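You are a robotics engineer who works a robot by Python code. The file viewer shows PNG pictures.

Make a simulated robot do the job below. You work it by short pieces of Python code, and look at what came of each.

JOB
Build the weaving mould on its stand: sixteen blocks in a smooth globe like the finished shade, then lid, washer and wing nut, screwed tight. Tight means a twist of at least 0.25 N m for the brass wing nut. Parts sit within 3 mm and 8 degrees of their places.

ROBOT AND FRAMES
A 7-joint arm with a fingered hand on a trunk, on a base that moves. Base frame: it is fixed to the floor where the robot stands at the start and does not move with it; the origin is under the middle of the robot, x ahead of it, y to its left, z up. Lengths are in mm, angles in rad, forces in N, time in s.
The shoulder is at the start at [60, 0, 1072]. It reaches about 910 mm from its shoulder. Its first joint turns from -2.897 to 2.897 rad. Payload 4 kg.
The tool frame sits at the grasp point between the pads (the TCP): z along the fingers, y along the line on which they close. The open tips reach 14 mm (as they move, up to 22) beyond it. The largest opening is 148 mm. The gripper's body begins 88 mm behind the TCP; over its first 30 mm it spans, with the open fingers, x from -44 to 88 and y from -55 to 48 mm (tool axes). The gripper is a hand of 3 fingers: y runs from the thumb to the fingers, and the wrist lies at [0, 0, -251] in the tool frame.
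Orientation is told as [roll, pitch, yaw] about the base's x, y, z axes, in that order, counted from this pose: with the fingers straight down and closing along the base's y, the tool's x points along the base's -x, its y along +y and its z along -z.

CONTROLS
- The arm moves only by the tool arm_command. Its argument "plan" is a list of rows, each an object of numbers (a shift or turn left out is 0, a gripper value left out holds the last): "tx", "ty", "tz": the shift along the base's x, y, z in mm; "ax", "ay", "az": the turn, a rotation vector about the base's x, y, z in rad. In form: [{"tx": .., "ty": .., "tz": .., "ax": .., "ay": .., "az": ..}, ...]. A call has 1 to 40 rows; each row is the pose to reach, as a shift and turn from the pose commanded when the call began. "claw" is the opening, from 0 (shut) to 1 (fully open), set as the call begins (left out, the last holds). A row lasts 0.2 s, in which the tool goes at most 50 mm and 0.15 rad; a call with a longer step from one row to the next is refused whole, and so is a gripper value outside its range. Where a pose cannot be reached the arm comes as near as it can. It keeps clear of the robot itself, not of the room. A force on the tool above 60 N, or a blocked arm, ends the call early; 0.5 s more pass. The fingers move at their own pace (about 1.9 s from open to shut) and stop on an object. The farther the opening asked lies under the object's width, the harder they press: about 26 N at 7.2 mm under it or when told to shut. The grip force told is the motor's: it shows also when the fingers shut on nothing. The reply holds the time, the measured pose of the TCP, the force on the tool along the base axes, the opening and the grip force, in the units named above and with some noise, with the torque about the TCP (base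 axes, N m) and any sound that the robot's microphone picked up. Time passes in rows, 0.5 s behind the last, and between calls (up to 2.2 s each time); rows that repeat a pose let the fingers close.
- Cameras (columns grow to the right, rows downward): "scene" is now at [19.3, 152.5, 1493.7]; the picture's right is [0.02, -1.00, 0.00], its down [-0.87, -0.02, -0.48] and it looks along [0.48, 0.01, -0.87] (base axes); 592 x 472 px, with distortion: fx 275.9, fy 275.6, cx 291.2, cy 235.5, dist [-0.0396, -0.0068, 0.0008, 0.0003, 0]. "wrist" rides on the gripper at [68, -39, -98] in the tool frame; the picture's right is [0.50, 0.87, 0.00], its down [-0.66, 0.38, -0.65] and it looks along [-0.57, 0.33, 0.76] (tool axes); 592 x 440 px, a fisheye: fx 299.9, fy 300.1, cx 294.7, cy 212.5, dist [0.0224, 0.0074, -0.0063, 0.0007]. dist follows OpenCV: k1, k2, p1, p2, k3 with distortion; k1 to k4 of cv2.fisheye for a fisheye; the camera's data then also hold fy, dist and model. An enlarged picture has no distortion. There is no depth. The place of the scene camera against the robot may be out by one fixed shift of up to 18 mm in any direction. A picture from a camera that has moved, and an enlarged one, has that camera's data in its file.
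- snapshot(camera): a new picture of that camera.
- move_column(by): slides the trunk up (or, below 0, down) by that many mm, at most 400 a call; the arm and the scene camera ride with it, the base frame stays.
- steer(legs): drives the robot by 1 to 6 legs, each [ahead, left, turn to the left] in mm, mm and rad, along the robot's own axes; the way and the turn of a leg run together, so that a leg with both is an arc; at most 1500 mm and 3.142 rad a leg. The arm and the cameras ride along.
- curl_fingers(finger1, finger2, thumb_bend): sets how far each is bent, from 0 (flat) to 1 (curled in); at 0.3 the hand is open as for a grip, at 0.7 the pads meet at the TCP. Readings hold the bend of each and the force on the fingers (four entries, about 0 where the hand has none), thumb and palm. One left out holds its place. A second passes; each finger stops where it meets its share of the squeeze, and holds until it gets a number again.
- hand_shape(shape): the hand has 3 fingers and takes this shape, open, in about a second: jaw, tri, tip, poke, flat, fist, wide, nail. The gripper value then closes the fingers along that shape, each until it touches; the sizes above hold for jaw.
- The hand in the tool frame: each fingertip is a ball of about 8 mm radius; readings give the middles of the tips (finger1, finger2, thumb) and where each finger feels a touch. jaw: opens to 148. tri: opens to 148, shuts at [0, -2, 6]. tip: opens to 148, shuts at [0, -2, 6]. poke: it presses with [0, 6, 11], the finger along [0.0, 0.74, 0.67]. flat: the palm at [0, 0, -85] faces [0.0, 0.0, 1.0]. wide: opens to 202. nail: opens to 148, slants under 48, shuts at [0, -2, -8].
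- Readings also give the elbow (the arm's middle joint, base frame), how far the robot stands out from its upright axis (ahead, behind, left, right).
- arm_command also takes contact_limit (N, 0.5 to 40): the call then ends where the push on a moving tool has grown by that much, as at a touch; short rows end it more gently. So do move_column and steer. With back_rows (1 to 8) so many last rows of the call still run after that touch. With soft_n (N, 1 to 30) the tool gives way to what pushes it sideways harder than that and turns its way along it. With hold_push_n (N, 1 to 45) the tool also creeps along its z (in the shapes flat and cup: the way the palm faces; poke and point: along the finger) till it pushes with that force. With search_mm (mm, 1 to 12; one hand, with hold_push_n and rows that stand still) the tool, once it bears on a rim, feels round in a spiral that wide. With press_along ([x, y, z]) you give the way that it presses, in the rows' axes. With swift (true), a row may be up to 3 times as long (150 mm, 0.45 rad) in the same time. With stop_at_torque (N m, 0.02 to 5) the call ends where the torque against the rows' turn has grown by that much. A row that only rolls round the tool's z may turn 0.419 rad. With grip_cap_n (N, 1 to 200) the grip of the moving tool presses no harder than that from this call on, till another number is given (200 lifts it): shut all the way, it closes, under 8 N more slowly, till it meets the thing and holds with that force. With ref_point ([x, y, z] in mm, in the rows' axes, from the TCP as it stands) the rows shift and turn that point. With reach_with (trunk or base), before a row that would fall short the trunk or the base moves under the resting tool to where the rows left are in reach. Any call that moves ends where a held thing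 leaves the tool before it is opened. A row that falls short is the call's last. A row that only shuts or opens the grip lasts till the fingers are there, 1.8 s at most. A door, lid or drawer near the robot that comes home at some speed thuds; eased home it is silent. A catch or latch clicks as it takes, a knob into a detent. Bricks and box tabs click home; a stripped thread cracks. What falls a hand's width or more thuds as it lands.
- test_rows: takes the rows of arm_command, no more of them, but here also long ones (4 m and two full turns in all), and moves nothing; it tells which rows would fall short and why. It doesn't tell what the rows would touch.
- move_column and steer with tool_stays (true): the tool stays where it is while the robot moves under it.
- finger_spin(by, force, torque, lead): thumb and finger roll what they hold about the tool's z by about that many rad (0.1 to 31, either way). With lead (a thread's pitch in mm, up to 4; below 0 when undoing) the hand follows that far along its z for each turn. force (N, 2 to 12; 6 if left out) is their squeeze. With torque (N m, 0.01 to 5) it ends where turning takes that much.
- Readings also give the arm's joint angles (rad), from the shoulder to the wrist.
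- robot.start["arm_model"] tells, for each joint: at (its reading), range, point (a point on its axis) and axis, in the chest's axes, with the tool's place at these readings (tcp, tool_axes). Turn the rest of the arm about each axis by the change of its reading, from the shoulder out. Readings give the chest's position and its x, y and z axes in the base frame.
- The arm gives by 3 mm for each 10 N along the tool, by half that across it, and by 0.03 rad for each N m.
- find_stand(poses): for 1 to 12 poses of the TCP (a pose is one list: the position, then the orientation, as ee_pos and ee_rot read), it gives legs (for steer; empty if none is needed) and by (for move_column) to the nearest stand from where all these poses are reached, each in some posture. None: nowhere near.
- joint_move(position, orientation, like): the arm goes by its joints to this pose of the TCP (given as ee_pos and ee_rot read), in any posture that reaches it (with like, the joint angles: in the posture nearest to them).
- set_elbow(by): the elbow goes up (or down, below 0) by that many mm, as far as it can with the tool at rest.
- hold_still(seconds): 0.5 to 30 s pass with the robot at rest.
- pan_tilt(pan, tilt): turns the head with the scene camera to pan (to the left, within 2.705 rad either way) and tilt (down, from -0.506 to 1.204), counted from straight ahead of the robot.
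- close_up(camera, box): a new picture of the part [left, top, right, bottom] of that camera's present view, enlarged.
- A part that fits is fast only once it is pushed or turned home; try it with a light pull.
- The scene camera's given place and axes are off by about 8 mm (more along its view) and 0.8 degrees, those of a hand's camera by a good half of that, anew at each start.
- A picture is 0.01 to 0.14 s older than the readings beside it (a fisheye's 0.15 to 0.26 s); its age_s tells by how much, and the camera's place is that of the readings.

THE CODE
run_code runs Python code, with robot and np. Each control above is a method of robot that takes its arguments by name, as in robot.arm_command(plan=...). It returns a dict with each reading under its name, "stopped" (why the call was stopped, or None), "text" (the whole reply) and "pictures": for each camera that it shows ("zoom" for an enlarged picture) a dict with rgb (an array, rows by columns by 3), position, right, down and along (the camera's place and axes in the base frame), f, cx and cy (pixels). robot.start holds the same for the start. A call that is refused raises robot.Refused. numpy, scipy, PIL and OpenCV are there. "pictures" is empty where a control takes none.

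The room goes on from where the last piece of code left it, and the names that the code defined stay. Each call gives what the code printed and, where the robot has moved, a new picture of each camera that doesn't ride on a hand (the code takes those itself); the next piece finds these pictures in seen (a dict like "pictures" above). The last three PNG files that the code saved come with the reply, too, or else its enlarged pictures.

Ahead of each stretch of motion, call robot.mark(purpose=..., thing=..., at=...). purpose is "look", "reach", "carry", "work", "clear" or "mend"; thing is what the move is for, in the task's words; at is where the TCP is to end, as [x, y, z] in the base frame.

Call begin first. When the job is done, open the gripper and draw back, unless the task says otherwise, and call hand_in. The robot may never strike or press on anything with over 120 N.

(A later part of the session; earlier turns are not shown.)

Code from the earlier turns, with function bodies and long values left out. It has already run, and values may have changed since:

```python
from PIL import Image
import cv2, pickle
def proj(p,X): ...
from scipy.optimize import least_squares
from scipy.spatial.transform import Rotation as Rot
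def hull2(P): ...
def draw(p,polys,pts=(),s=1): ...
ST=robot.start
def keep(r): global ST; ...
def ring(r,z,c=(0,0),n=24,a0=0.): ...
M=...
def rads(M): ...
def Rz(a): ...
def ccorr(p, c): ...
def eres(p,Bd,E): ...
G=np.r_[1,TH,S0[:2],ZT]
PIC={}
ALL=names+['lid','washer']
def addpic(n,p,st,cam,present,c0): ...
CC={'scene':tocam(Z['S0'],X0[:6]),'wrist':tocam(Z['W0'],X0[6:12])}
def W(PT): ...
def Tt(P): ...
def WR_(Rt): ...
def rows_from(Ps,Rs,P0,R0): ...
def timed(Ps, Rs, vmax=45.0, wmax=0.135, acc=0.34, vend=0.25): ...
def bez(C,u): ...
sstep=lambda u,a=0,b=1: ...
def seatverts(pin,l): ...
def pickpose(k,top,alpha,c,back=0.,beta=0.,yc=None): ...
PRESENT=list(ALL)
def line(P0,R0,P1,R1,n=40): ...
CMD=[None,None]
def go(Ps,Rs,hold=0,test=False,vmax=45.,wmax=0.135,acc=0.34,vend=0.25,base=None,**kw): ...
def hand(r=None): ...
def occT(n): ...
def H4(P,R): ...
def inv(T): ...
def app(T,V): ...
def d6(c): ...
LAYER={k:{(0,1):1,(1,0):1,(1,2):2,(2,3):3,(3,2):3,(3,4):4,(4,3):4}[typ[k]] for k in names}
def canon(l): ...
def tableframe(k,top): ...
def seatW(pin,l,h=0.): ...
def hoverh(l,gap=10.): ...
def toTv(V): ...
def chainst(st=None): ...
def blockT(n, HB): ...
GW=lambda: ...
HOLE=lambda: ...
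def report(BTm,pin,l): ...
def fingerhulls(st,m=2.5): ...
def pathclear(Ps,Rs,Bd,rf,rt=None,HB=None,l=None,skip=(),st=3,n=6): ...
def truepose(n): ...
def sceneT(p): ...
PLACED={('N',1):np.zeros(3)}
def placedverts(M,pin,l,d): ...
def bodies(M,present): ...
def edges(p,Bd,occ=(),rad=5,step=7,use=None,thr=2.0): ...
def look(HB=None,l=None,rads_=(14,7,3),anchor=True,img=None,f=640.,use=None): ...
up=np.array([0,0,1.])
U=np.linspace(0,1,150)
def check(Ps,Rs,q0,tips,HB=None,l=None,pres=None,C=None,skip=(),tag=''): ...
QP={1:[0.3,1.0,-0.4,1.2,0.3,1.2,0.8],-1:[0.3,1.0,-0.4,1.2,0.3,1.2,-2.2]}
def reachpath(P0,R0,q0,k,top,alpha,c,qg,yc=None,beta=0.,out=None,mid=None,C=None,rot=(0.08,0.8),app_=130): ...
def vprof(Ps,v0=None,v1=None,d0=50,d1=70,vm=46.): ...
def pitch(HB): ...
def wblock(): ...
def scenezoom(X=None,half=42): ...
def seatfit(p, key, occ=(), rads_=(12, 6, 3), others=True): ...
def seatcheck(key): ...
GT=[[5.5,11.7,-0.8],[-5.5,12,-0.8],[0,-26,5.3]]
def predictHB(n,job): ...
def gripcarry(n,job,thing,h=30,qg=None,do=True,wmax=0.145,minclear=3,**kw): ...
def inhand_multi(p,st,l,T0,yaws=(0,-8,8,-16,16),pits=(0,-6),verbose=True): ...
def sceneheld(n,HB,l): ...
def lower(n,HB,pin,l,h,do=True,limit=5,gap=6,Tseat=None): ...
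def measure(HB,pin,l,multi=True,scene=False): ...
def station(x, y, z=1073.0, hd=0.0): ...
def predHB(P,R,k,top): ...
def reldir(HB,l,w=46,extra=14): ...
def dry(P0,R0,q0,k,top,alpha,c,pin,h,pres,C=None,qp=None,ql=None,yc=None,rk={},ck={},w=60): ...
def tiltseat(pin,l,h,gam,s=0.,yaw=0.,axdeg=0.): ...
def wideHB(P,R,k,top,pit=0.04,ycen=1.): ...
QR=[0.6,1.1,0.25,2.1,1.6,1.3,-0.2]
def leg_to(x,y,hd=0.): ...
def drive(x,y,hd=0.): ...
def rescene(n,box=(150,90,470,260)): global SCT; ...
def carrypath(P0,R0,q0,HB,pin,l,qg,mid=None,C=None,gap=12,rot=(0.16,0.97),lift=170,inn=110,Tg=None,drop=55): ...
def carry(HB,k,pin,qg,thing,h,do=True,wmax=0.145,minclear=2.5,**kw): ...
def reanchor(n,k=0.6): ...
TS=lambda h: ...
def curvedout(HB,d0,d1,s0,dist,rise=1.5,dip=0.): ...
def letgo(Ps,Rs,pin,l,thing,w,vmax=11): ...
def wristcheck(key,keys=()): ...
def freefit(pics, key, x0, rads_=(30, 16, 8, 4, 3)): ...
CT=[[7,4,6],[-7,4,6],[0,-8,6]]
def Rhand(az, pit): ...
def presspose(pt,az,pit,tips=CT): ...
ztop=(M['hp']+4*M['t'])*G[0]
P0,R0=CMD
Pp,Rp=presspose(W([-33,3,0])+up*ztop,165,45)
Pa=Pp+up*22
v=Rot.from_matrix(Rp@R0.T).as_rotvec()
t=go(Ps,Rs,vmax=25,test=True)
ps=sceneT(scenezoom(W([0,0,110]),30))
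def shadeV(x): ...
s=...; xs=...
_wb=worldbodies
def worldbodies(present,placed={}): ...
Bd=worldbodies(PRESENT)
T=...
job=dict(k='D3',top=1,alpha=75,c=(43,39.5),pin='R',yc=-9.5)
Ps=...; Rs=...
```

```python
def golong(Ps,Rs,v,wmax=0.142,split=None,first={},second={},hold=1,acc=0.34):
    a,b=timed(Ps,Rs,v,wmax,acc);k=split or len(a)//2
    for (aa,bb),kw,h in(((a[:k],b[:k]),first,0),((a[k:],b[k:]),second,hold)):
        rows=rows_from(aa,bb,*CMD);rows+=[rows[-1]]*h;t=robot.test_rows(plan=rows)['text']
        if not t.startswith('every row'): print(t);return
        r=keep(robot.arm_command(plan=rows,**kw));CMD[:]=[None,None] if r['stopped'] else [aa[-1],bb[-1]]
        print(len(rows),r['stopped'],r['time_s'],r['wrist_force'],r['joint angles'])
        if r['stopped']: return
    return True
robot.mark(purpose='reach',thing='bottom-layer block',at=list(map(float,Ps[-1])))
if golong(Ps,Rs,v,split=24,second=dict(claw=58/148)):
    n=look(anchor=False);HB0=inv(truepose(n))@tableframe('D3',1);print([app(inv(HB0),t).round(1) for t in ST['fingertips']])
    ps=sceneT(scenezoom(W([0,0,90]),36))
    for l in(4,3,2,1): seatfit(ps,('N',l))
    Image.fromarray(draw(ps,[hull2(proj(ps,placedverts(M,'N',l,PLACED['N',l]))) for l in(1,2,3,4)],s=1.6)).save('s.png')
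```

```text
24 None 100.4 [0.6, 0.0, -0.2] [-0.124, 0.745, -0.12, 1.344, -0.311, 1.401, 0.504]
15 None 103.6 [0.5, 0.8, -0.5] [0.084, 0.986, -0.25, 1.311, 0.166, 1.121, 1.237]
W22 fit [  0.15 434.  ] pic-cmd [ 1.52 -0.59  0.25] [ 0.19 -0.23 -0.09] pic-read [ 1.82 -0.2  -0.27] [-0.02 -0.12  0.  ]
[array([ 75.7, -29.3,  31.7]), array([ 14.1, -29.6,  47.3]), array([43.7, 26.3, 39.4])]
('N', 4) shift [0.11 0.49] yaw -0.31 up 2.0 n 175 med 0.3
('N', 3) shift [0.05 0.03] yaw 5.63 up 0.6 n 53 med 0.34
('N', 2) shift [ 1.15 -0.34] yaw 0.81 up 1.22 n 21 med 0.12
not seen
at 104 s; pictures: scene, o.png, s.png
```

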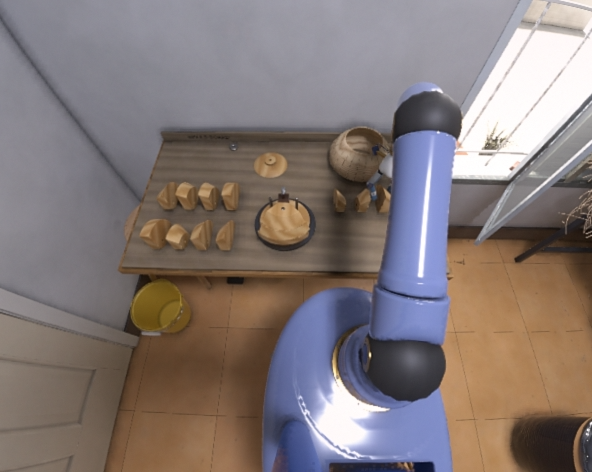

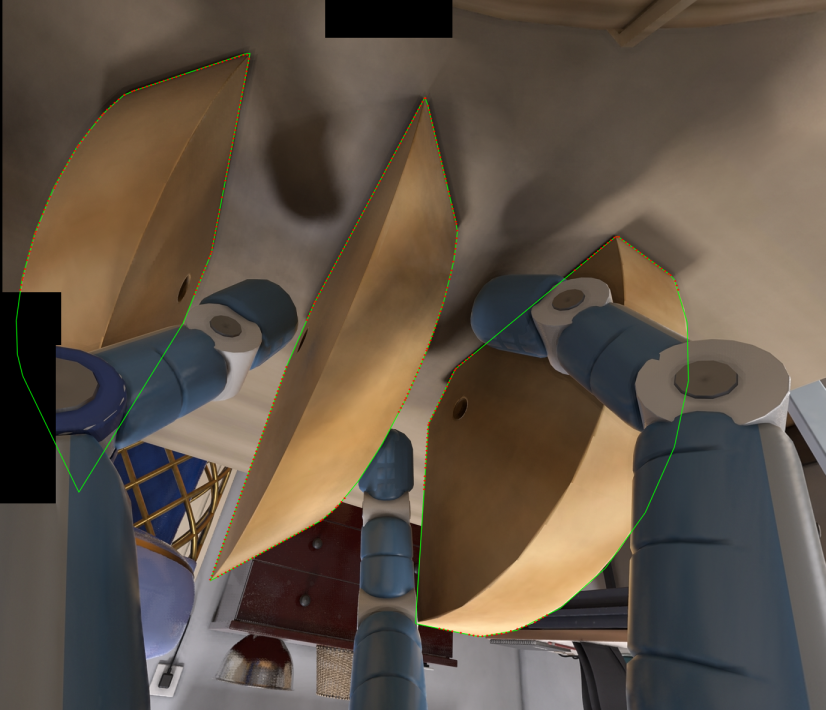

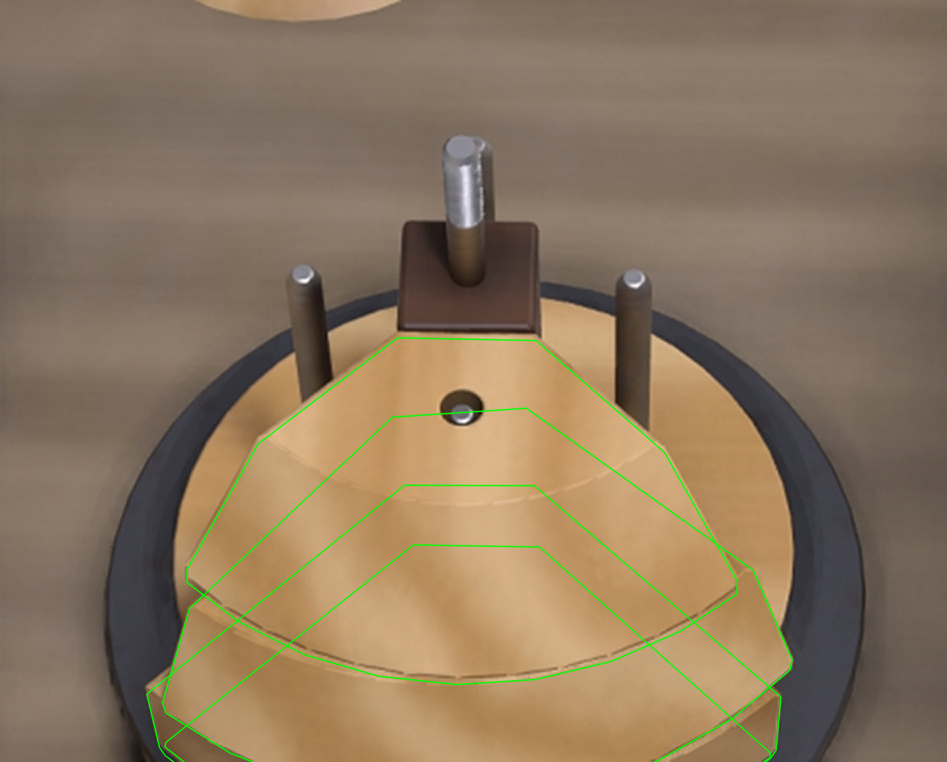

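```python
def pinch(n,job,rows=3):
    r=keep(robot.arm_command(plan=[dict(tx=0.)]*rows,claw=0));hand()
    HB,a=inhand_multi(wblock(),ST,LAYER[job['k']],predictHB(n,job),yaws=(0,-5,5),pits=(0,));Image.fromarray(cv2.resize(a,None,fx=.5,fy=.5)).save('w.png')
    print(pitch(HB),[app(inv(HB),t).round(1) for t in ST['fingertips']]);reanchor(n);return HB
HB=pinch(n,job)
TS=lambda h:tiltseat('R',1,h,0,0.5,3.5)
ok=carry(HB,'D3','R',QR,'bottom-layer block',40,Tg=TS(hoverh(1,12)),mid=W([30,-200,240]),do=False)
```

```text
{'width': 31.8, 'grip_force': 26.3, 'bend': [0.7, 0.71, 0.6], 'finger forces': [17.9, 19.2, 0.0, 0.0, 27.7, 0.0], 'fingertips': [[7.2, 12.2, 0.2], [-3.8, 12.9, 0.1], [-0.9, -25.0, 6.6]], 'touch': [[4.5, 9.5, 4.3], [-2.4, 8.5, 2.9], [0.0, -21.5, 4.5]]}
inhand 269 / 270 shift [ 0.5   0.49 -3.33] turn (pitch,yaw,roll) [-1.28  1.07 -1.84]
(np.float64(-5.3), np.float64(-1.7)) [array([ 50.4, -19.6,  38.6]), array([ 39.8, -20. ,  41.6]), array([42.9, 18.3, 37.7])]
carry rows 20 ik 0.0 margin 0.33 q [ 0.6   1.06  0.28  2.2   1.59  1.42 -0.06] arm [('D4', 83), ('table', 85), ('trunk', 98)]
     [('D4', (4.9, 'h21', 0.0)), ('shade', (6.7, 'h78', 0.0)), ('D2', (6.9, 'h38', 0.0)), ('N4s', (10.6, 'blk', 0.99)), ('post', (10.8, 'blk', 0.99))]
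22 every row is in reach
fingertips at the last pose, as now bent (base frame): [[621.0, 18.0, 903.0],  True
at 105 s; pictures: scene, w.png
```

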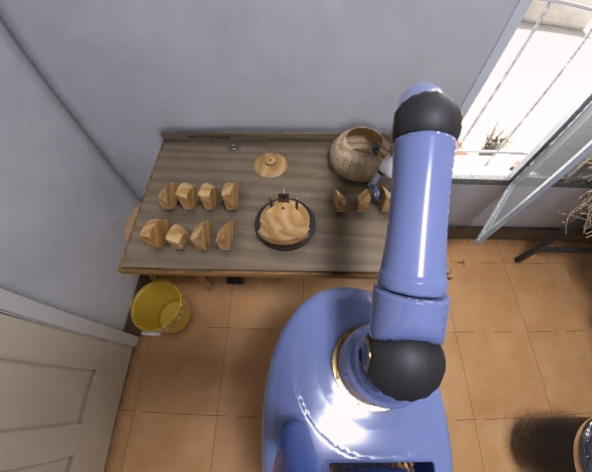

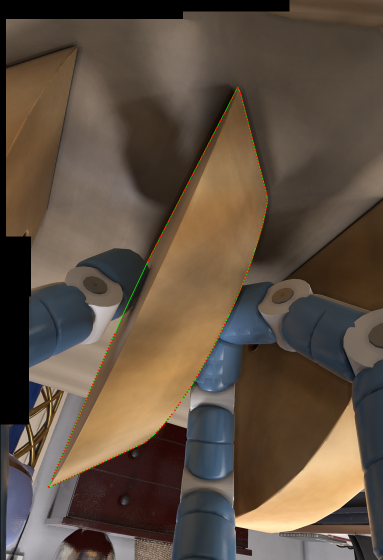

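```python
PLACED['N',2]=np.array([0.7,0,np.radians(-0.3)])
if carry(HB,'D3','R',QR,'bottom-layer block',40,Tg=TS(hoverh(1,12)),mid=W([30,-200,240])):
    n,HB=measure(HB,'R',1,multi=False,scene=True)
```

```text
carry rows 20 ik 0.0 margin 0.33 q [ 0.6   1.06  0.28  2.2   1.59  1.42 -0.06] arm [('D4', 83), ('table', 85), ('trunk', 98)]
     [('D4', (4.9, 'h21', 0.0)), ('shade', (6.7, 'h78', 0.0)), ('D2', (6.9, 'h38', 0.0)), ('N4s', (10.6, 'blk', 0.99)), ('post', (10.8, 'blk', 0.99))]
22 every row is in reach
fingertips at the last pose, as now bent (base frame): [[621.0, 18.0, 903.0],  True
rows 22 stopped None t 109.8 err [-1.28  1.51 -0.18] [ 0.05 -0.27  0.08] F [-0.7, -0.5, -1.1] M [-0.01, 0.01, 0.0] q [0.62, 1.065, 0.307, 2.194, 1.574, 1.398, -0.066] {}
{'width': 30.8, 'grip_force': 25.8, 'bend': [0.7, 0.71, 0.6], 'finger forces': [18.7, 20.0, 0.1, 0.1, 34.2, 0.0], 'fingertips': [[8.3, 10.5, 0.8], [-4.4, 10.3, 0.7], [0.2, -26.1, 6.1]], 'touch': [[7.4, 6.2, 3.9], [-4.8, 6.3, 3.0], [0.0, -21.8, 5.9]]}
inhand 260 / 265 shift [-0.24 -1.32  1.35] turn (pitch,yaw,roll) [2.42 0.24 0.56]
W23 fit [  0.3 284. ] pic-cmd [ 0.65  0.47 -0.63] [ 0.24 -0.09  0.44] pic-read [ 1.93 -1.05 -0.44] pitch (np.float64(-2.9), np.float64(-1.2)) tips [array([ 52.3, -19.1,  39.7]), array([ 40.1, -18.7,  43.3]), array([44.3, 17.8, 38.4])]
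hole offset [  1.15   1.59 123.64] turn [ 2.61 -0.74  3.68]
at 110 s; pictures: scene, o.png, s.png
```

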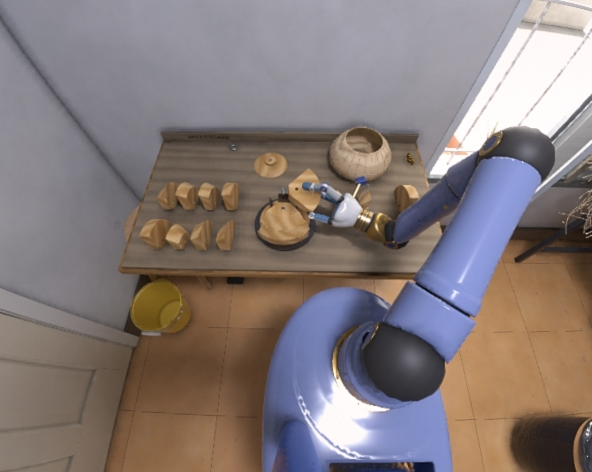

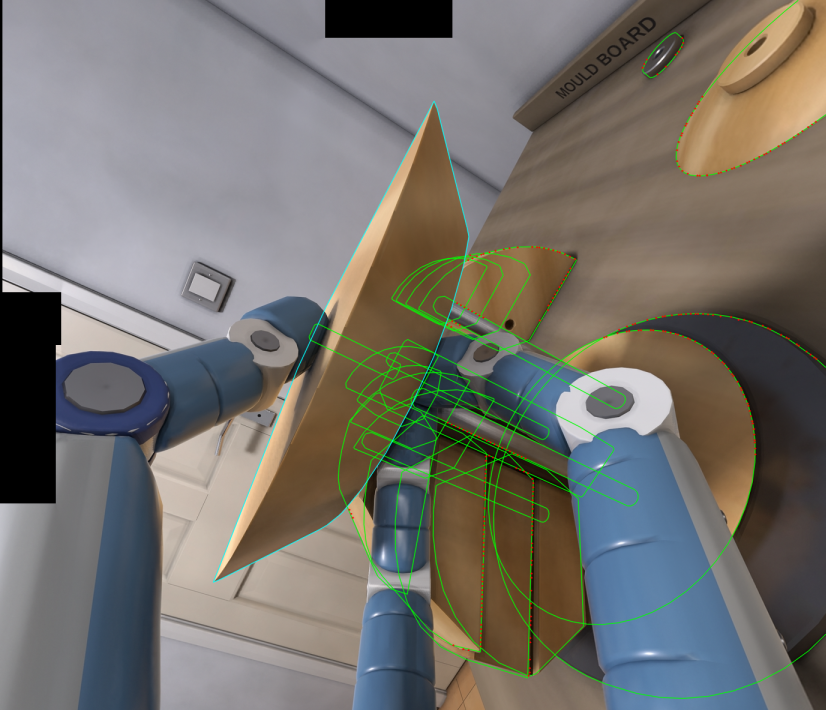

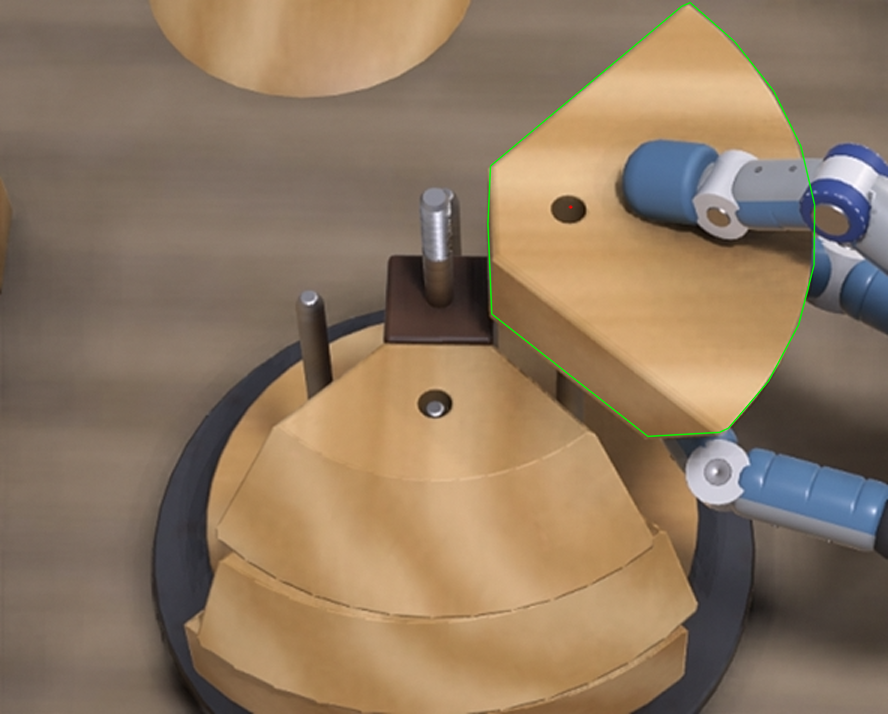

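```python
def lowerprof(n,HB,pin,l,Tseat,h,gap=6):
    K=inv(GW()@blockT(n,HB))@H4(*CMD);Ta=Tseat(hoverh(l,gap))@K
    a,b=line(*CMD,Ta[:3,3],Ta[:3,:3],15);Ts=[Tseat(hh)@K for hh in np.linspace(hoverh(l,gap),h,60)[1:]]
    return a+[T[:3,3] for T in Ts],b+[T[:3,:3] for T in Ts]
TS=lambda h:tiltseat('R',1,h,0,np.interp(h,[40,60],[0.2,0.6]),np.interp(h,[38,44,50,66],[0,-0.3,-0.3,3.5]))
Ps,Rs=lowerprof(n,HB,'R',1,TS,38)
check(Ps,Rs,ST['joint angles'],ST['fingertips']);print(go(Ps,Rs,vmax=5,wmax=0.03,acc=0.6,vend=0.4,test=True))
r=go(Ps,Rs,vmax=5,wmax=0.03,acc=0.6,vend=0.4,hold=1,contact_limit=7);hand()
PLACED['N',3]=np.array([0,0,0.01]);PLACED['N',4]=np.array([0,0,-0.06])
n,HB=measure(HB,'R',1,multi=False,scene=True)
```

```text
rows 5 ik 0.0 margin 0.36 q [ 0.6   1.29  0.26  2.1   1.61  1.37 -0.22] arm [('table', 7), ('D2', 95), ('trunk', 80)]
     [('N3s', (4.5, 'h21', 0.49)), ('N1s', (6.7, 'h21', 0.93)), ('N2s', (7.6, 'h21', 0.89)), ('plate', (10.1, 'h23', 0.99)), ('pinR', (11.6, 'h47', 0.97))]
(19, 'every row is in reach\nfingertips at the last pose, as now bent (base frame): [[620.0, 16.0, 820.0], [608.0, 19.0, 820.0], [614.0, 20.0, 857.0]]')
rows 20 stopped None t 114.2 err [-1.3   1.44  0.63] [ 0.21 -0.11 -0.07] F [1.0, -0.3, -1.1] M [0.01, 0.0, 0.0] q [0.607, 1.29, 0.264, 2.098, 1.607, 1.37, -0.218] {}
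{'width': 30.6, 'grip_force': 26.4, 'bend': [0.7, 0.71, 0.6], 'finger forces': [18.3, 19.9, 0.0, 0.1, 34.9, 0.1], 'fingertips': [[8.3, 10.5, 0.8], [-7.0, 10.7, 1.3], [-0.3, -26.3, 5.8]], 'touch': [[7.2, 6.1, 5.6], [-5.2, 6.6, 4.5], [-0.4, -22.4, 5.1]]}
inhand 258 / 263 shift [ 0.05 -0.15  0.07] turn (pitch,yaw,roll) [ 0.33  0.12 -0.05]
W24 fit [  0.35 358.  ] pic-cmd [-0.12  0.13 -0.82] [ 0.2  -0.05  0.32] pic-read [ 1.18 -1.32 -1.45] pitch (np.float64(-2.6), np.float64(-1.2)) tips [array([ 52.3, -19.3,  39.8]), array([ 37.5, -19.1,  43.6]), array([43.8, 17.9, 38.8])]
hole offset [-0.61 -0.14 38.08] turn [ 0.24 -0.16 -0.25]
at 114 s; pictures: scene, o.png, s.png
```

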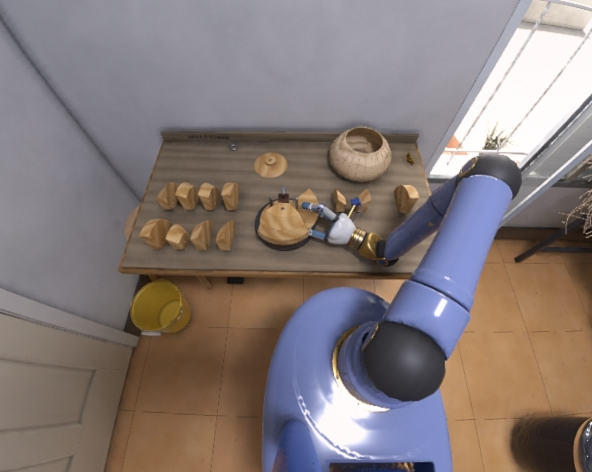

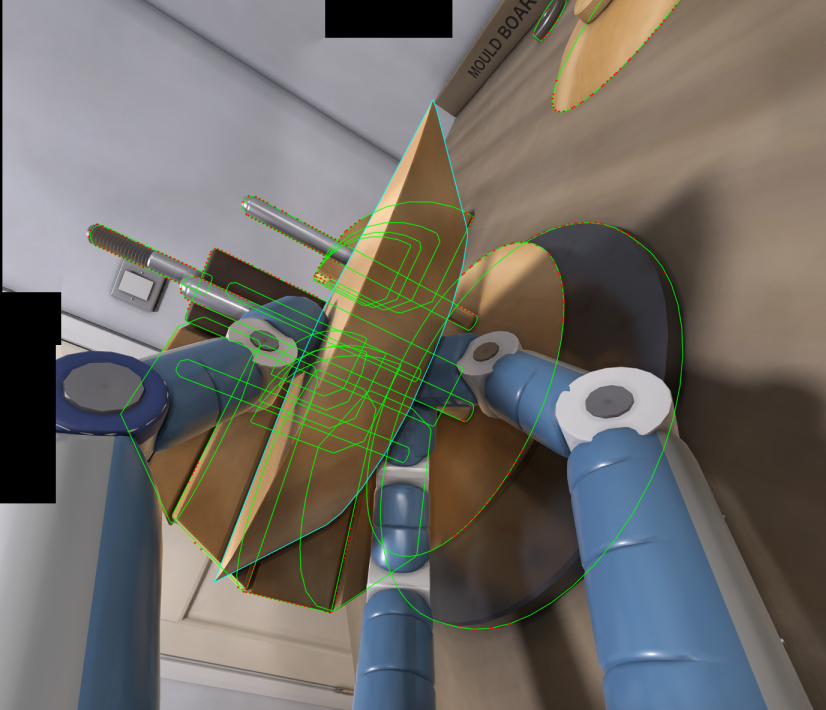

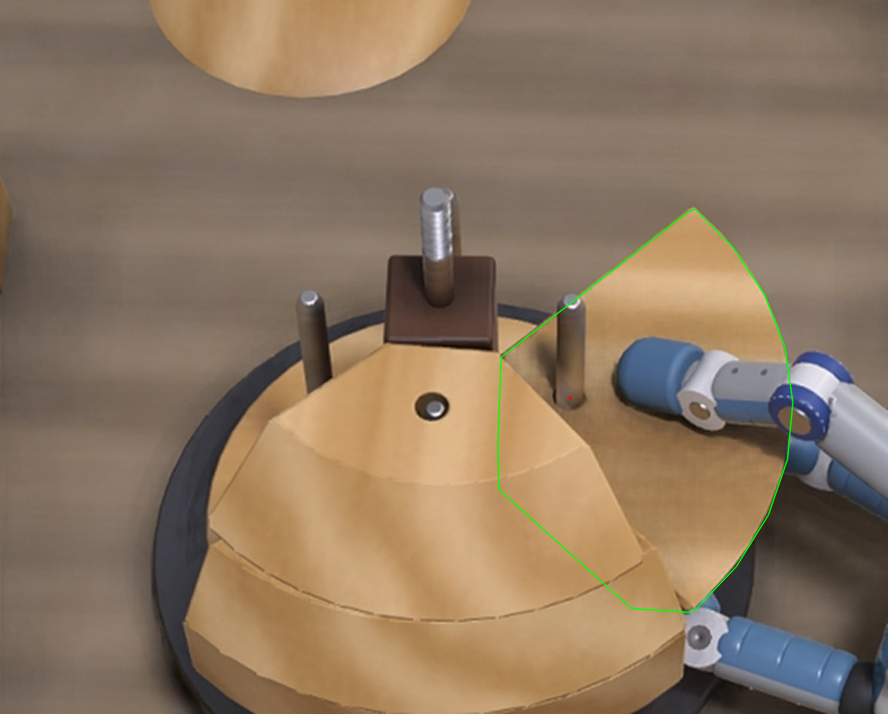

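```python
def thumbout(HB,pin,l,thing,bias=3.,extra=12,rise=1.,do=True):
    tips=np.array([app(inv(HB),t)[[0,2]] for t in ST['fingertips'][:2]]);c=tips.mean(0);d=c-HOLE()[[0,2]];a=np.degrees(np.arctan2(d[1],d[0]))+bias
    d=np.array([np.cos(np.radians(a)),np.sin(np.radians(a))]);rm=max(rads(M)[l-1],rads(M)[l])*G[0]
    dist=max(-t@d+np.sqrt((t@d)**2-t@t+(rm+extra)**2) for t in tips);Ps,Rs=curvedout(HB,a,a,20,dist,rise);print('dir',round(a),'dist',round(dist))
    tp=[*ST['fingertips'][:2],[0,-38,6]];check(Ps,Rs,ST['joint angles'],tp,tag='out')
    t=go(Ps,Rs,vmax=16,acc=0.3,vend=0.3,test=True)
    if not t[1].startswith('every row'): print(t);return
    if not do: return
    robot.mark(purpose='clear',thing=thing,at=list(map(float,Ps[-1])))
    r=keep(robot.curl_fingers(thumb_bend=0.53));hand()
    go(Ps,Rs,vmax=16,acc=0.3,vend=0.3,hold=1);PLACED[pin,l]=np.zeros(3);PRESENT.append((pin,l));return True
def scenefit(keys,half=40):
    p=scenezoom(W([0,0,70]),half);n='tmp';addpic(n,p,chainst(),'scene',PRESENT,CC['scene']);PIC[n]['T']=sceneT(p)
    fixed=[k for k in bodies(M,PRESENT) if not(k.endswith('s') and k[1].isdigit())]
    for rad in(4,2):
        Bd=bodies(M,PRESENT);E,_=edges(PIC[n]['T'],Bd,occT(n),rad,step=4,use=fixed)
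        s=least_squares(lambda c:np.r_[eres(ccorr(PIC[n]['T'],np.r_[0,0,0,c]),Bd,E),c/0.002],np.zeros(3),loss='cauchy',f_scale=0.6,x_scale=0.002);PIC[n]['T']=ccorr(PIC[n]['T'],np.r_[0,0,0,s.x])
    T=PIC[n]['T']
    for k in keys: seatfit(T,k,occT(n))
    Image.fromarray(draw(T,[hull2(proj(T,placedverts(M,*k,PLACED[k]))) for k in keys[:1]],s=1.5)).save('s.png');PIC.pop(n)
reanchor(n)
if thumbout(HB,'R',1,'bottom-layer block'): scenefit([('R',1),('N',4),('N',3)])
```

```text
dir 43 dist 54
out rows 4 ik 0.0 margin 0.47 q [ 0.67  1.27  0.19  2.03  1.49  1.43 -0.11] arm [('table', 5), ('D4', 104), ('trunk', 81)]
     [('D1', (5.1, 'h7', 0.98)), ('N1s', (5.9, 'h21', 0.0)), ('plate', (9.2, 'h23', 0.0)), ('D2', (10.3, 'h78', 0.98)), ('pinR', (10.7, 'h31', 0.0))]
{'width': 27.2, 'grip_force': 6.2, 'bend': [0.75, 0.75, 0.43], 'finger forces': [2.6, 4.0, 0.0, 0.0, 5.2, 0.0], 'fingertips': [[7.8, -7.8, -3.9], [-7.6, -8.4, -3.0], [0.0, -49.2, 4.1]], 'touch': [[6.1, -13.6, 1.1], [-6.5, -13.7, 3.1], [-0.2, -42.9, 2.4]]}
rows 7 stopped stopped in row 6: the held thing left the tool; the commanded pose is now the measured one t 116.6 err [-5.91 17.97  0.02] [ 0.09 -0.08 -0.26] F [0.1, -0.4, -0.5] M [0.01, -0.02, 0.01] q [0.656, 1.271, 0.216, 2.059, 1.529, 1.403, -0.15] {}
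('R', 1) shift [ 0.03 -0.  ] yaw 0.18 up 0.05 n 54 med 0.17
('N', 4) shift [-0.71 -0.74] yaw -4.48 up -1.19 n 119 med 0.29
('N', 3) shift [ 0.88 -0.62] yaw 0.43 up 1.55 n 108 med 0.23
at 117 s; pictures: scene, s.png
```

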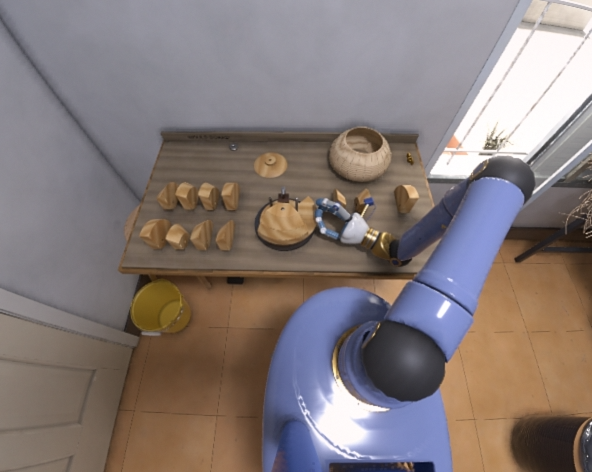

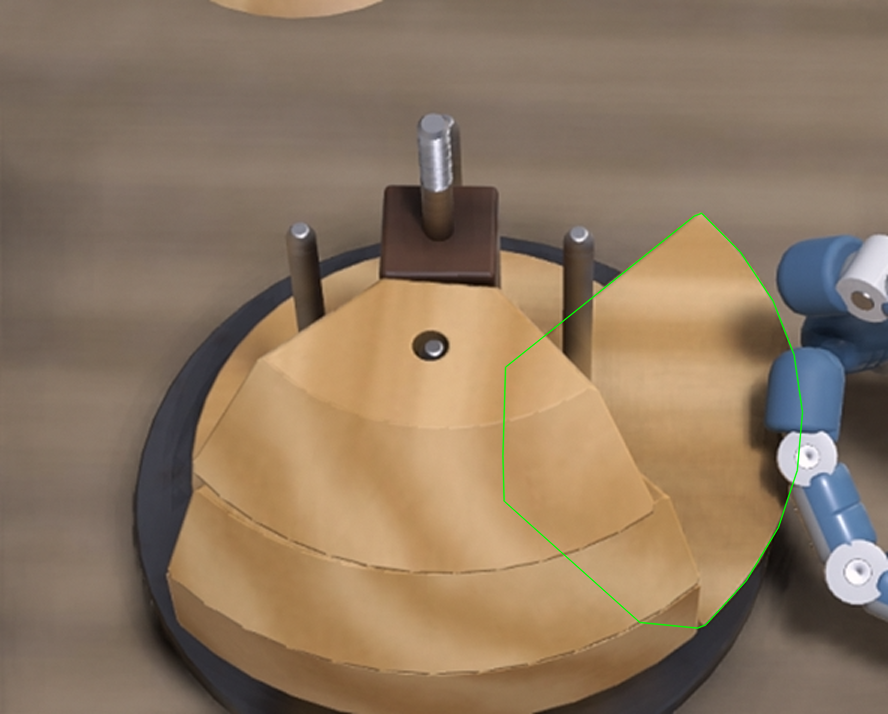

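```python
print(ST['text'][-330:]);hand()
PLACED['N',4]=np.array([0,-0.7,np.radians(-4.3)]);PLACED['N',3]=np.array([0.3,-0.6,np.radians(0.4)])
n=look()
job=dict(k='D4',top=1,alpha=76,c=(54,49),pin='R',yc=-2)
Ps,Rs=reachpath(*CMD,ST['joint angles'],'D4',1,job['alpha'],job['c'],QP[1],yc=-2,out=up*130+WR_(np.eye(3))@[-15,-15,0],mid=W([0,-260,210]),rot=(0.1,0.85),app_=110)
print(pathclear(Ps[:60],Rs[:60],worldbodies(PRESENT),ST['fingertips']));print(pathclear(Ps[30:],Rs[30:],worldbodies(PRESENT),48))
check(Ps,Rs,ST['joint angles'],48);v=vprof(Ps,25,22,20,60);print(go(Ps,Rs,vmax=v,hold=1,test=True))
a,b=timed(Ps,Rs,v,0.142);print([Tt(p).round() for p in a[:10]])
```

```text
obot x, y, heading: [195.0, -236.0, 0.279]
stands out: [503.0, 353.0, 330.0, 288.0]
chest position: [197.4, -234.9, 1072.3]
chest axes: [[0.9606, 0.278, 0.0], [-0.278, 0.9606, 0.0002], [0.0001, -0.0002, 1.0]]
head pan, tilt: [0.019, 1.065]
stopped in row 6: the held thing left the tool; the commanded pose is now the measured one
{'width': 18.4, 'grip_force': 0.1, 'bend': [0.76, 0.76, 0.4], 'finger forces': [0.0, 0.0, 0.1, 0.0, 0.0, 0.1], 'fingertips': [[9.0, -10.7, -5.9], [-5.7, -11.9, -4.6], [0.4, -42.4, 2.4]]}
W25 fit [  0.3 443. ] pic-cmd [ 0.53 -0.15 -0.9 ] [-0.17  0.07  0.2 ] pic-read [ 0.53 -0.15 -0.9 ] [-0.17  0.07  0.2 ]
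[('R1s', (-1.1, 'h25', 0.0)), ('D1', (3.4, 'h5', 0.0)), ('table', (13.6, 'h77', 0.0)), ('D2', (18.9, 'h78', 0.0)), ('N1s', (31.4, 'h23', 0.0)), ('N2s', (31.7, 'h23', 0.0))]
[('D4', (3.6, 'h31', 0.85)), ('table', (30.7, 'h15', 0.99)), ('shade', (33.0, 'h78', 0.99)), ('D2', (41.9, 'h5', 0.0)), ('D1', (57.6, 'h15', 0.0)), ('N3s', (95.0, 'h31', 0.0))]
 rows 21 ik 0.0 margin 0.14 q [ 0.12  1.05 -0.39  1.18  0.27  1.2   1.09] arm [('table', 6), ('D4', 94), ('trunk', 94)]
     [('R1s', (-16.0, 'h30', 0.0)), ('D1', (-4.9, 'h8', 0.06)), ('D4', (3.6, 'h31', 0.88)), ('plate', (12.4, 'h30', 0.0)), ('table', (13.6, 'h77', 0.0))]
(24, 'every row is in reach\nfingertips at the last pose, as now bent (base frame): [[790.0, -249.0, 821.0], [776.0, -252.0, 824.0], [772.0, -222.0, 815.0]]')
[array([  1., -97.,  75.]), array([  -1., -101.,   91.]), array([  -2., -116.,  121.]), array([   2., -147.,  151.]), array([  12., -184.,  170.]), array([  24., -217.,  179.]), array([  36., -243.,  182.]), array([  46., -264.,  182.]), array([  56., -282.,  181.]), array([  65., -297.,  179.])]
at 117 s; pictures: scene, o.png
```

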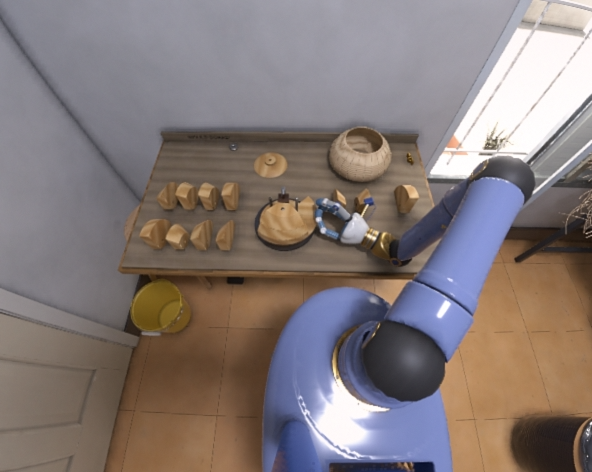

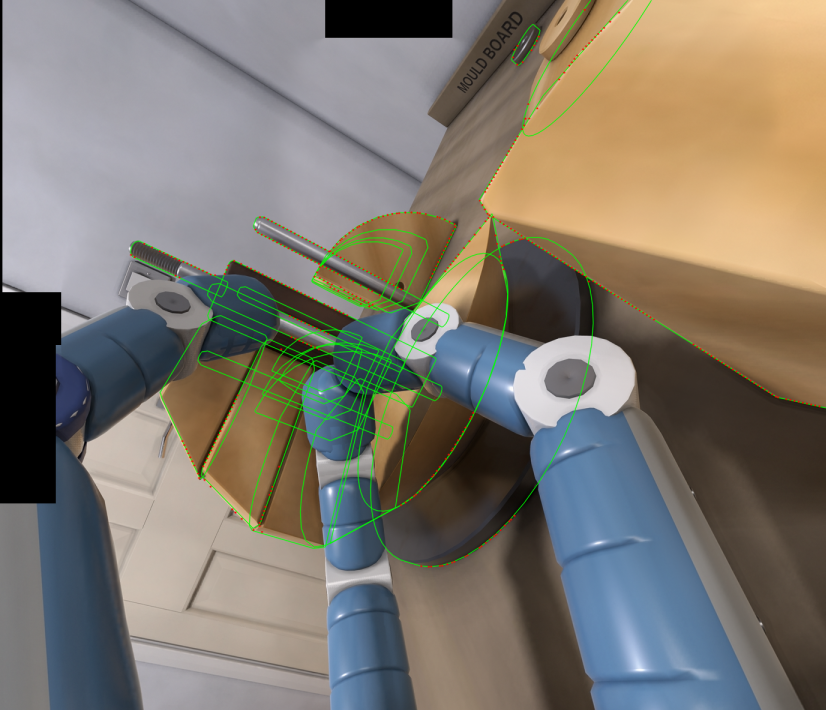

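```python
def wide(n,job,bf=0.57,check=True):
    k=job['k'];l=LAYER[k];Tn=truepose(n);HB0=inv(Tn)@tableframe(k,job['top']);print('before',[app(inv(HB0),t).round(1) for t in ST['fingertips']])
    r=keep(robot.curl_fingers(finger1=bf,finger2=bf,thumb_bend=0.8));hand()
    t=np.array(ST['fingertips']);HB,a=inhand_multi(wblock(),ST,l,wideHB(Tn[:3,3],Tn[:3,:3],k,job['top'],0.,(t[:2,1].mean()+t[2,1])/2-0.7),yaws=(0,),pits=(0,-5))
    Image.fromarray(cv2.resize(a,None,fx=.5,fy=.5)).save('w.png');print(pitch(HB),[app(inv(HB),t).round(1) for t in ST['fingertips']]);reanchor(n);return HB
robot.mark(purpose='reach',thing='second-layer block',at=list(map(float,Ps[-1])))
if golong(Ps,Rs,v,split=6,second=dict(claw=80/148)):
    n=look(anchor=False);d=truepose(n)[:3,3]-CMD[0]
    if np.linalg.norm(d)<4.5:
        HB=wide(n,job)
        carry(HB,'D4','R',QR,'second-layer block',26,mid=W([30,-220,240]),do=False)
```

```text
6 None 118.2 [0.1, -0.3, -0.2] [0.728, 0.909, 0.098, 1.808, 1.15, 1.567, 0.456]
17 None 121.7 [0.5, 0.6, -1.6] [0.134, 1.045, -0.363, 1.175, 0.25, 1.204, 1.096]
W26 fit [  0.15 260.  ] pic-cmd [0.74 0.92 2.16] [0.31 0.09 0.25] pic-read [1.24 0.53 0.57] [ 0.11 -0.01  0.01]
before [array([ 94.2, -24.8,  41.1]), array([ 13.8, -25.6,  61.4]), array([54.1, 47.1, 51.4])]
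{'width': 33.3, 'grip_force': 18.9, 'bend': [0.55, 0.55, 0.67], 'finger forces': [9.0, 9.0, 0.0, 0.0, 19.2, 0.0], 'fingertips': [[30.1, 20.9, 6.5], [-30.3, 21.0, 5.6], [0.0, -17.3, 8.3]], 'touch': [[30.0, 14.9, 5.8], [-30.3, 15.2, 6.2], [0.3, -13.1, 7.3]]}
inhand 203 / 225 shift [ 0.17  1.55 -2.18] turn (pitch,yaw,roll) [-0.6   0.64  0.01]
(np.float64(-0.6), np.float64(0.0)) [array([ 83.2, -18.2,  40.6]), array([ 24.9, -18.3,  56.8]), array([53.7, 20. , 46.9])]
carry rows 20 ik 0.0 margin 0.26 q [ 0.53  0.93  0.16  2.3   1.69  1.46 -0.1 ] arm [('table', 115), ('D2', 134), ('trunk', 83)]
     [('post', (10.6, 'blk', 0.99)), ('N4s', (10.8, 'blk', 0.99)), ('stud', (11.4, 'blk', 0.99)), ('pinR', (20.1, 'blk', 0.99)), ('N3s', (22.7, 'h24', 0.99))]
22 every row is in reach
fingertips at the last pose, as now bent (base frame): [[648.0, -3.0, 904.0],  True
at 123 s; pictures: scene, o.png, w.png
```

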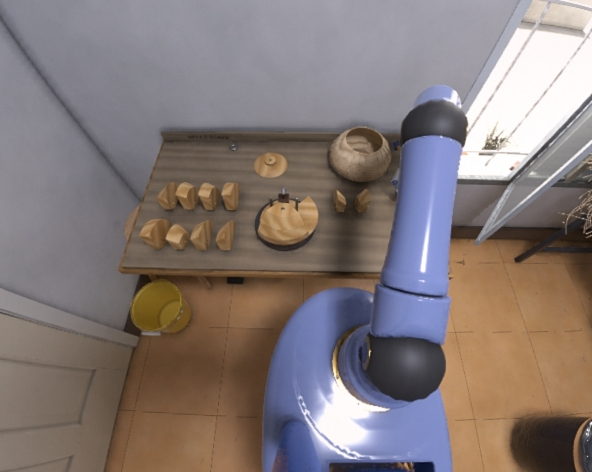

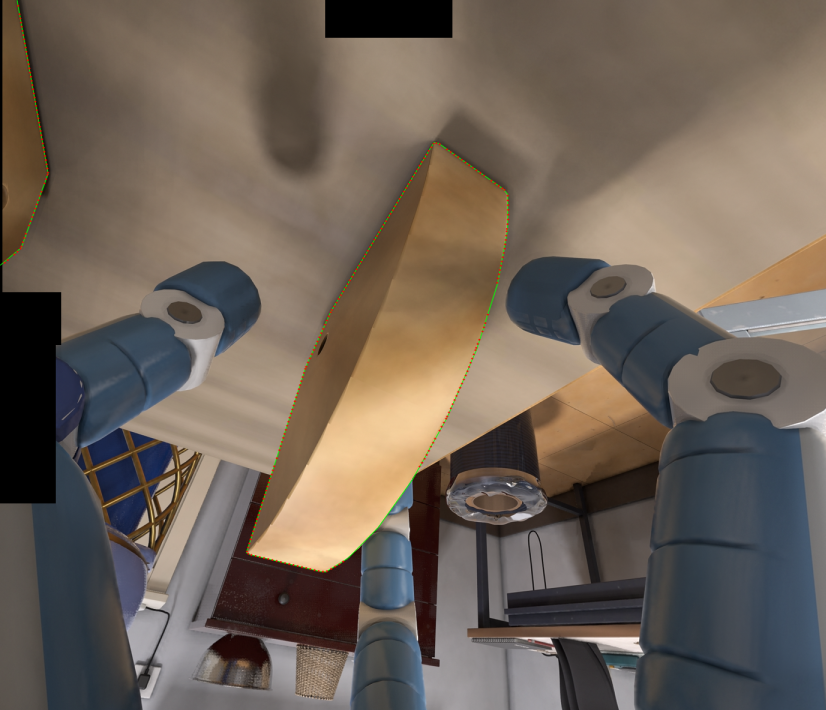

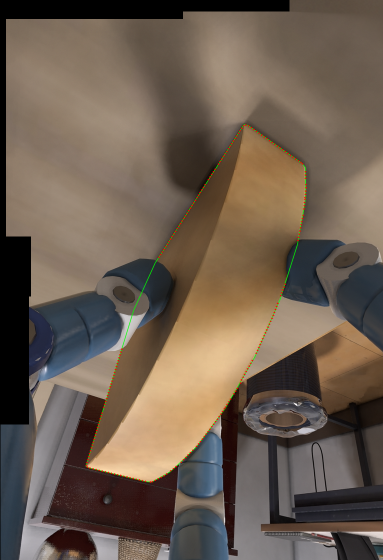

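```python
if carry(HB,'D4','R',QR,'second-layer block',26,mid=W([30,-220,240])):
    n,HB=measure(HB,'R',2,multi=False,scene=True)
    TS=lambda h:tiltseat('R',2,h,0,0.5,np.interp(h,[26,45],[0,1.0]))
    for h in(29,26):
        Ps,Rs=lowerprof(n,HB,'R',2,TS,h);check(Ps,Rs,ST['joint angles'],ST['fingertips'])
```

```text
carry rows 20 ik 0.0 margin 0.26 q [ 0.53  0.93  0.16  2.3   1.69  1.46 -0.1 ] arm [('table', 115), ('D2', 134), ('trunk', 83)]
     [('post', (10.6, 'blk', 0.99)), ('N4s', (10.8, 'blk', 0.99)), ('stud', (11.4, 'blk', 0.99)), ('pinR', (20.1, 'blk', 0.99)), ('N3s', (22.7, 'h24', 0.99))]
22 every row is in reach
fingertips at the last pose, as now bent (base frame): [[648.0, -3.0, 904.0],  True
rows 22 stopped None t 127.6 err [-1.62 -0.18  0.85] [-0.32  0.22 -0.12] F [0.7, -0.2, -1.3] M [0.0, -0.02, -0.01] q [0.508, 0.916, 0.145, 2.306, 1.698, 1.471, -0.089] {}
{'width': 32.7, 'grip_force': 21.4, 'bend': [0.56, 0.56, 0.67], 'finger forces': [10.3, 11.1, 0.0, 0.1, 20.5, 0.0], 'fingertips': [[29.4, 18.2, 5.5], [-29.1, 18.3, 6.1], [-0.3, -20.5, 9.7]], 'touch': [[28.8, 13.4, 6.7], [-29.0, 13.1, 7.3], [-0.2, -15.4, 8.4]]}
inhand 193 / 223 shift [ 0.48 -3.5   2.65] turn (pitch,yaw,roll) [-5.74 -0.04 -0.18]
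W27 fit [  0.34 327.  ] pic-cmd [-1.19 -2.17 -0.31] [-0.34  0.17  0.23] pic-read [ 0.43 -1.98 -1.16] pitch (np.float64(-6.3), np.float64(-0.2)) tips [array([ 82.3, -19.5,  42.3]), array([ 25.5, -19.3,  56.4]), array([53.7, 19.5, 49.8])]
hole offset [-1.2  -1.53 93.93] turn [-5.32  2.99  0.28]
 rows 5 ik 0.0 margin 0.27 q [ 0.52  1.24  0.14  2.11  1.64  1.57 -0.21] arm [('table', 15), ('D2', 110), ('trunk', 82)]
     [('R1s', (-1.8, 'h22', 0.99)), ('D1', (8.9, 'h5', 0.69)), ('N2s', (9.0, 'h22', 0.99)), ('N3s', (9.3, 'h22', 0.65)), ('N1s', (10.7, 'h22', 0.99))]
 rows 5 ik 0.0 margin 0.27 q [ 0.52  1.25  0.14  2.11  1.64  1.57 -0.22] arm [('table', 12), ('D2', 110), ('trunk', 81)]
     [('R1s', (-4.5, 'h22', 0.99)), ('N2s', (8.8, 'h22', 0.99)), ('D1', (8.9, 'h5', 0.69)), ('N1s', (9.2, 'h22', 0.99)), ('N3s', (9.3, 'h22', 0.61))]
at 128 s; pictures: scene, o.png, s.png
```

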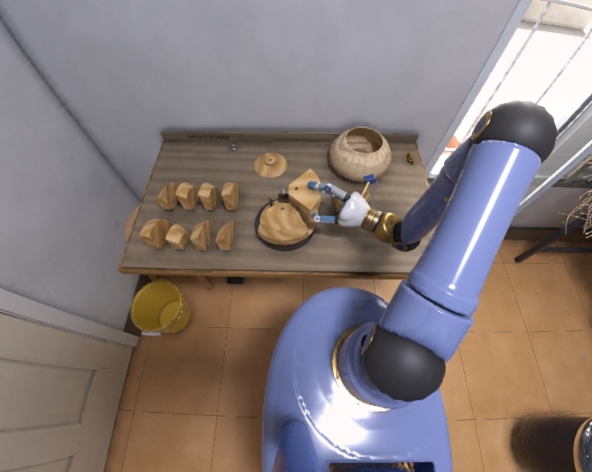

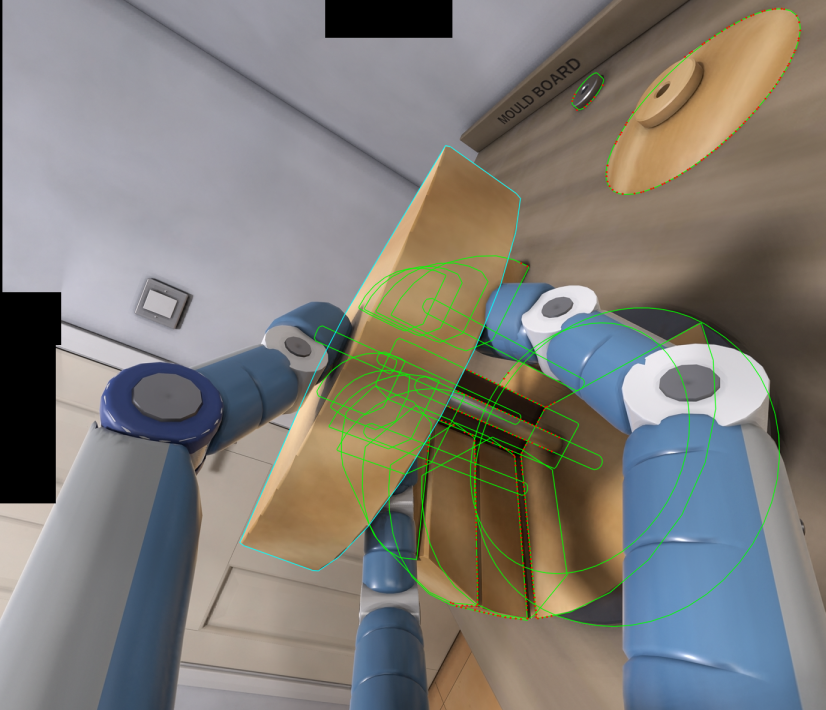

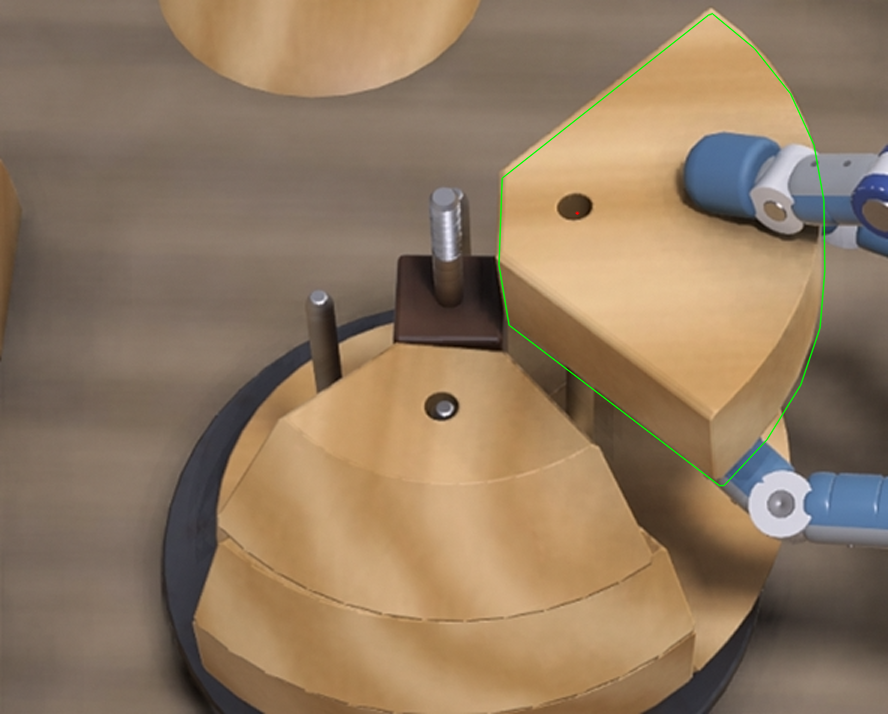

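```python
FIX={}
_blockT=blockT
def blockT(n,HB): return FIX.get(n,np.eye(4))@_blockT(n,HB)
def fuse(n,HB,l,sig=1.2,half=46):
    FIX.pop(n,None);B0=_blockT(n,HB);p=scenezoom(W([0,0,90]),half);T=sceneT(p);oc=[toTv(V) for V in fingerhulls(chainst(),4.)]
    V=canon(l);c0=app(B0,[35,0,35]);Cc=H4(c0,np.eye(3));D=lambda x:Cc@d6(x)@inv(Cc);x=np.zeros(9)
    fixed=[k for k in bodies(M,PRESENT) if not(k.endswith('s') and k[1].isdigit())]+['held'];B_=bodies(M,PRESENT)
    def mk(x):
        b=dict(B_);b['held']=app(D(x[:6])@B0,V)/G[0];return ccorr(T,np.r_[0,0,0,x[6:]]),b
    for rad in(6,3,2):
        Tq,b=mk(x);E,Hh=edges(Tq,b,oc,rad,step=5,use=fixed)
        s=least_squares(lambda x:np.r_[eres(*mk(x),E)*0.6,x[:3]/[sig,sig,0.8],x[3:6]/0.006,x[6:]/0.003],x,loss='cauchy',f_scale=0.6,x_scale=[1,1,1,.01,.01,.01,.002,.002,.002]);x=s.x
    nh=len(E['held'][0]) if 'held' in E else 0
    print('fuse shift',x[:3],'turn',np.degrees(x[3:6]),'cam',np.degrees(x[6:]),'pts',nh,len(s.fun)-nh,'med',np.median(np.abs(s.fun)).round(2))
    FIX[n]=D(x[:6]);Tq,b=mk(x)
    Image.fromarray(draw(Tq,[hull2(proj(Tq,b['held']))],[e[0] for e in E.values()]+[proj(Tq,app(blockT(n,HB),[HOLE()*[1,-1,1]])/G[0])],s=1.5)).save('s.png')
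fuse(n,HB,2);report(blockT(n,HB),'R',2)
```

```text
fuse shift [0.45 0.58 0.96] turn [ 0.   -0.05 -0.43] cam [-0.05 -0.   -0.04] pts 90 199 med 0.11
hole offset [-0.64 -0.95 94.89] turn [-5.31  2.96 -0.16]
at 128 s; pictures: s.png
```

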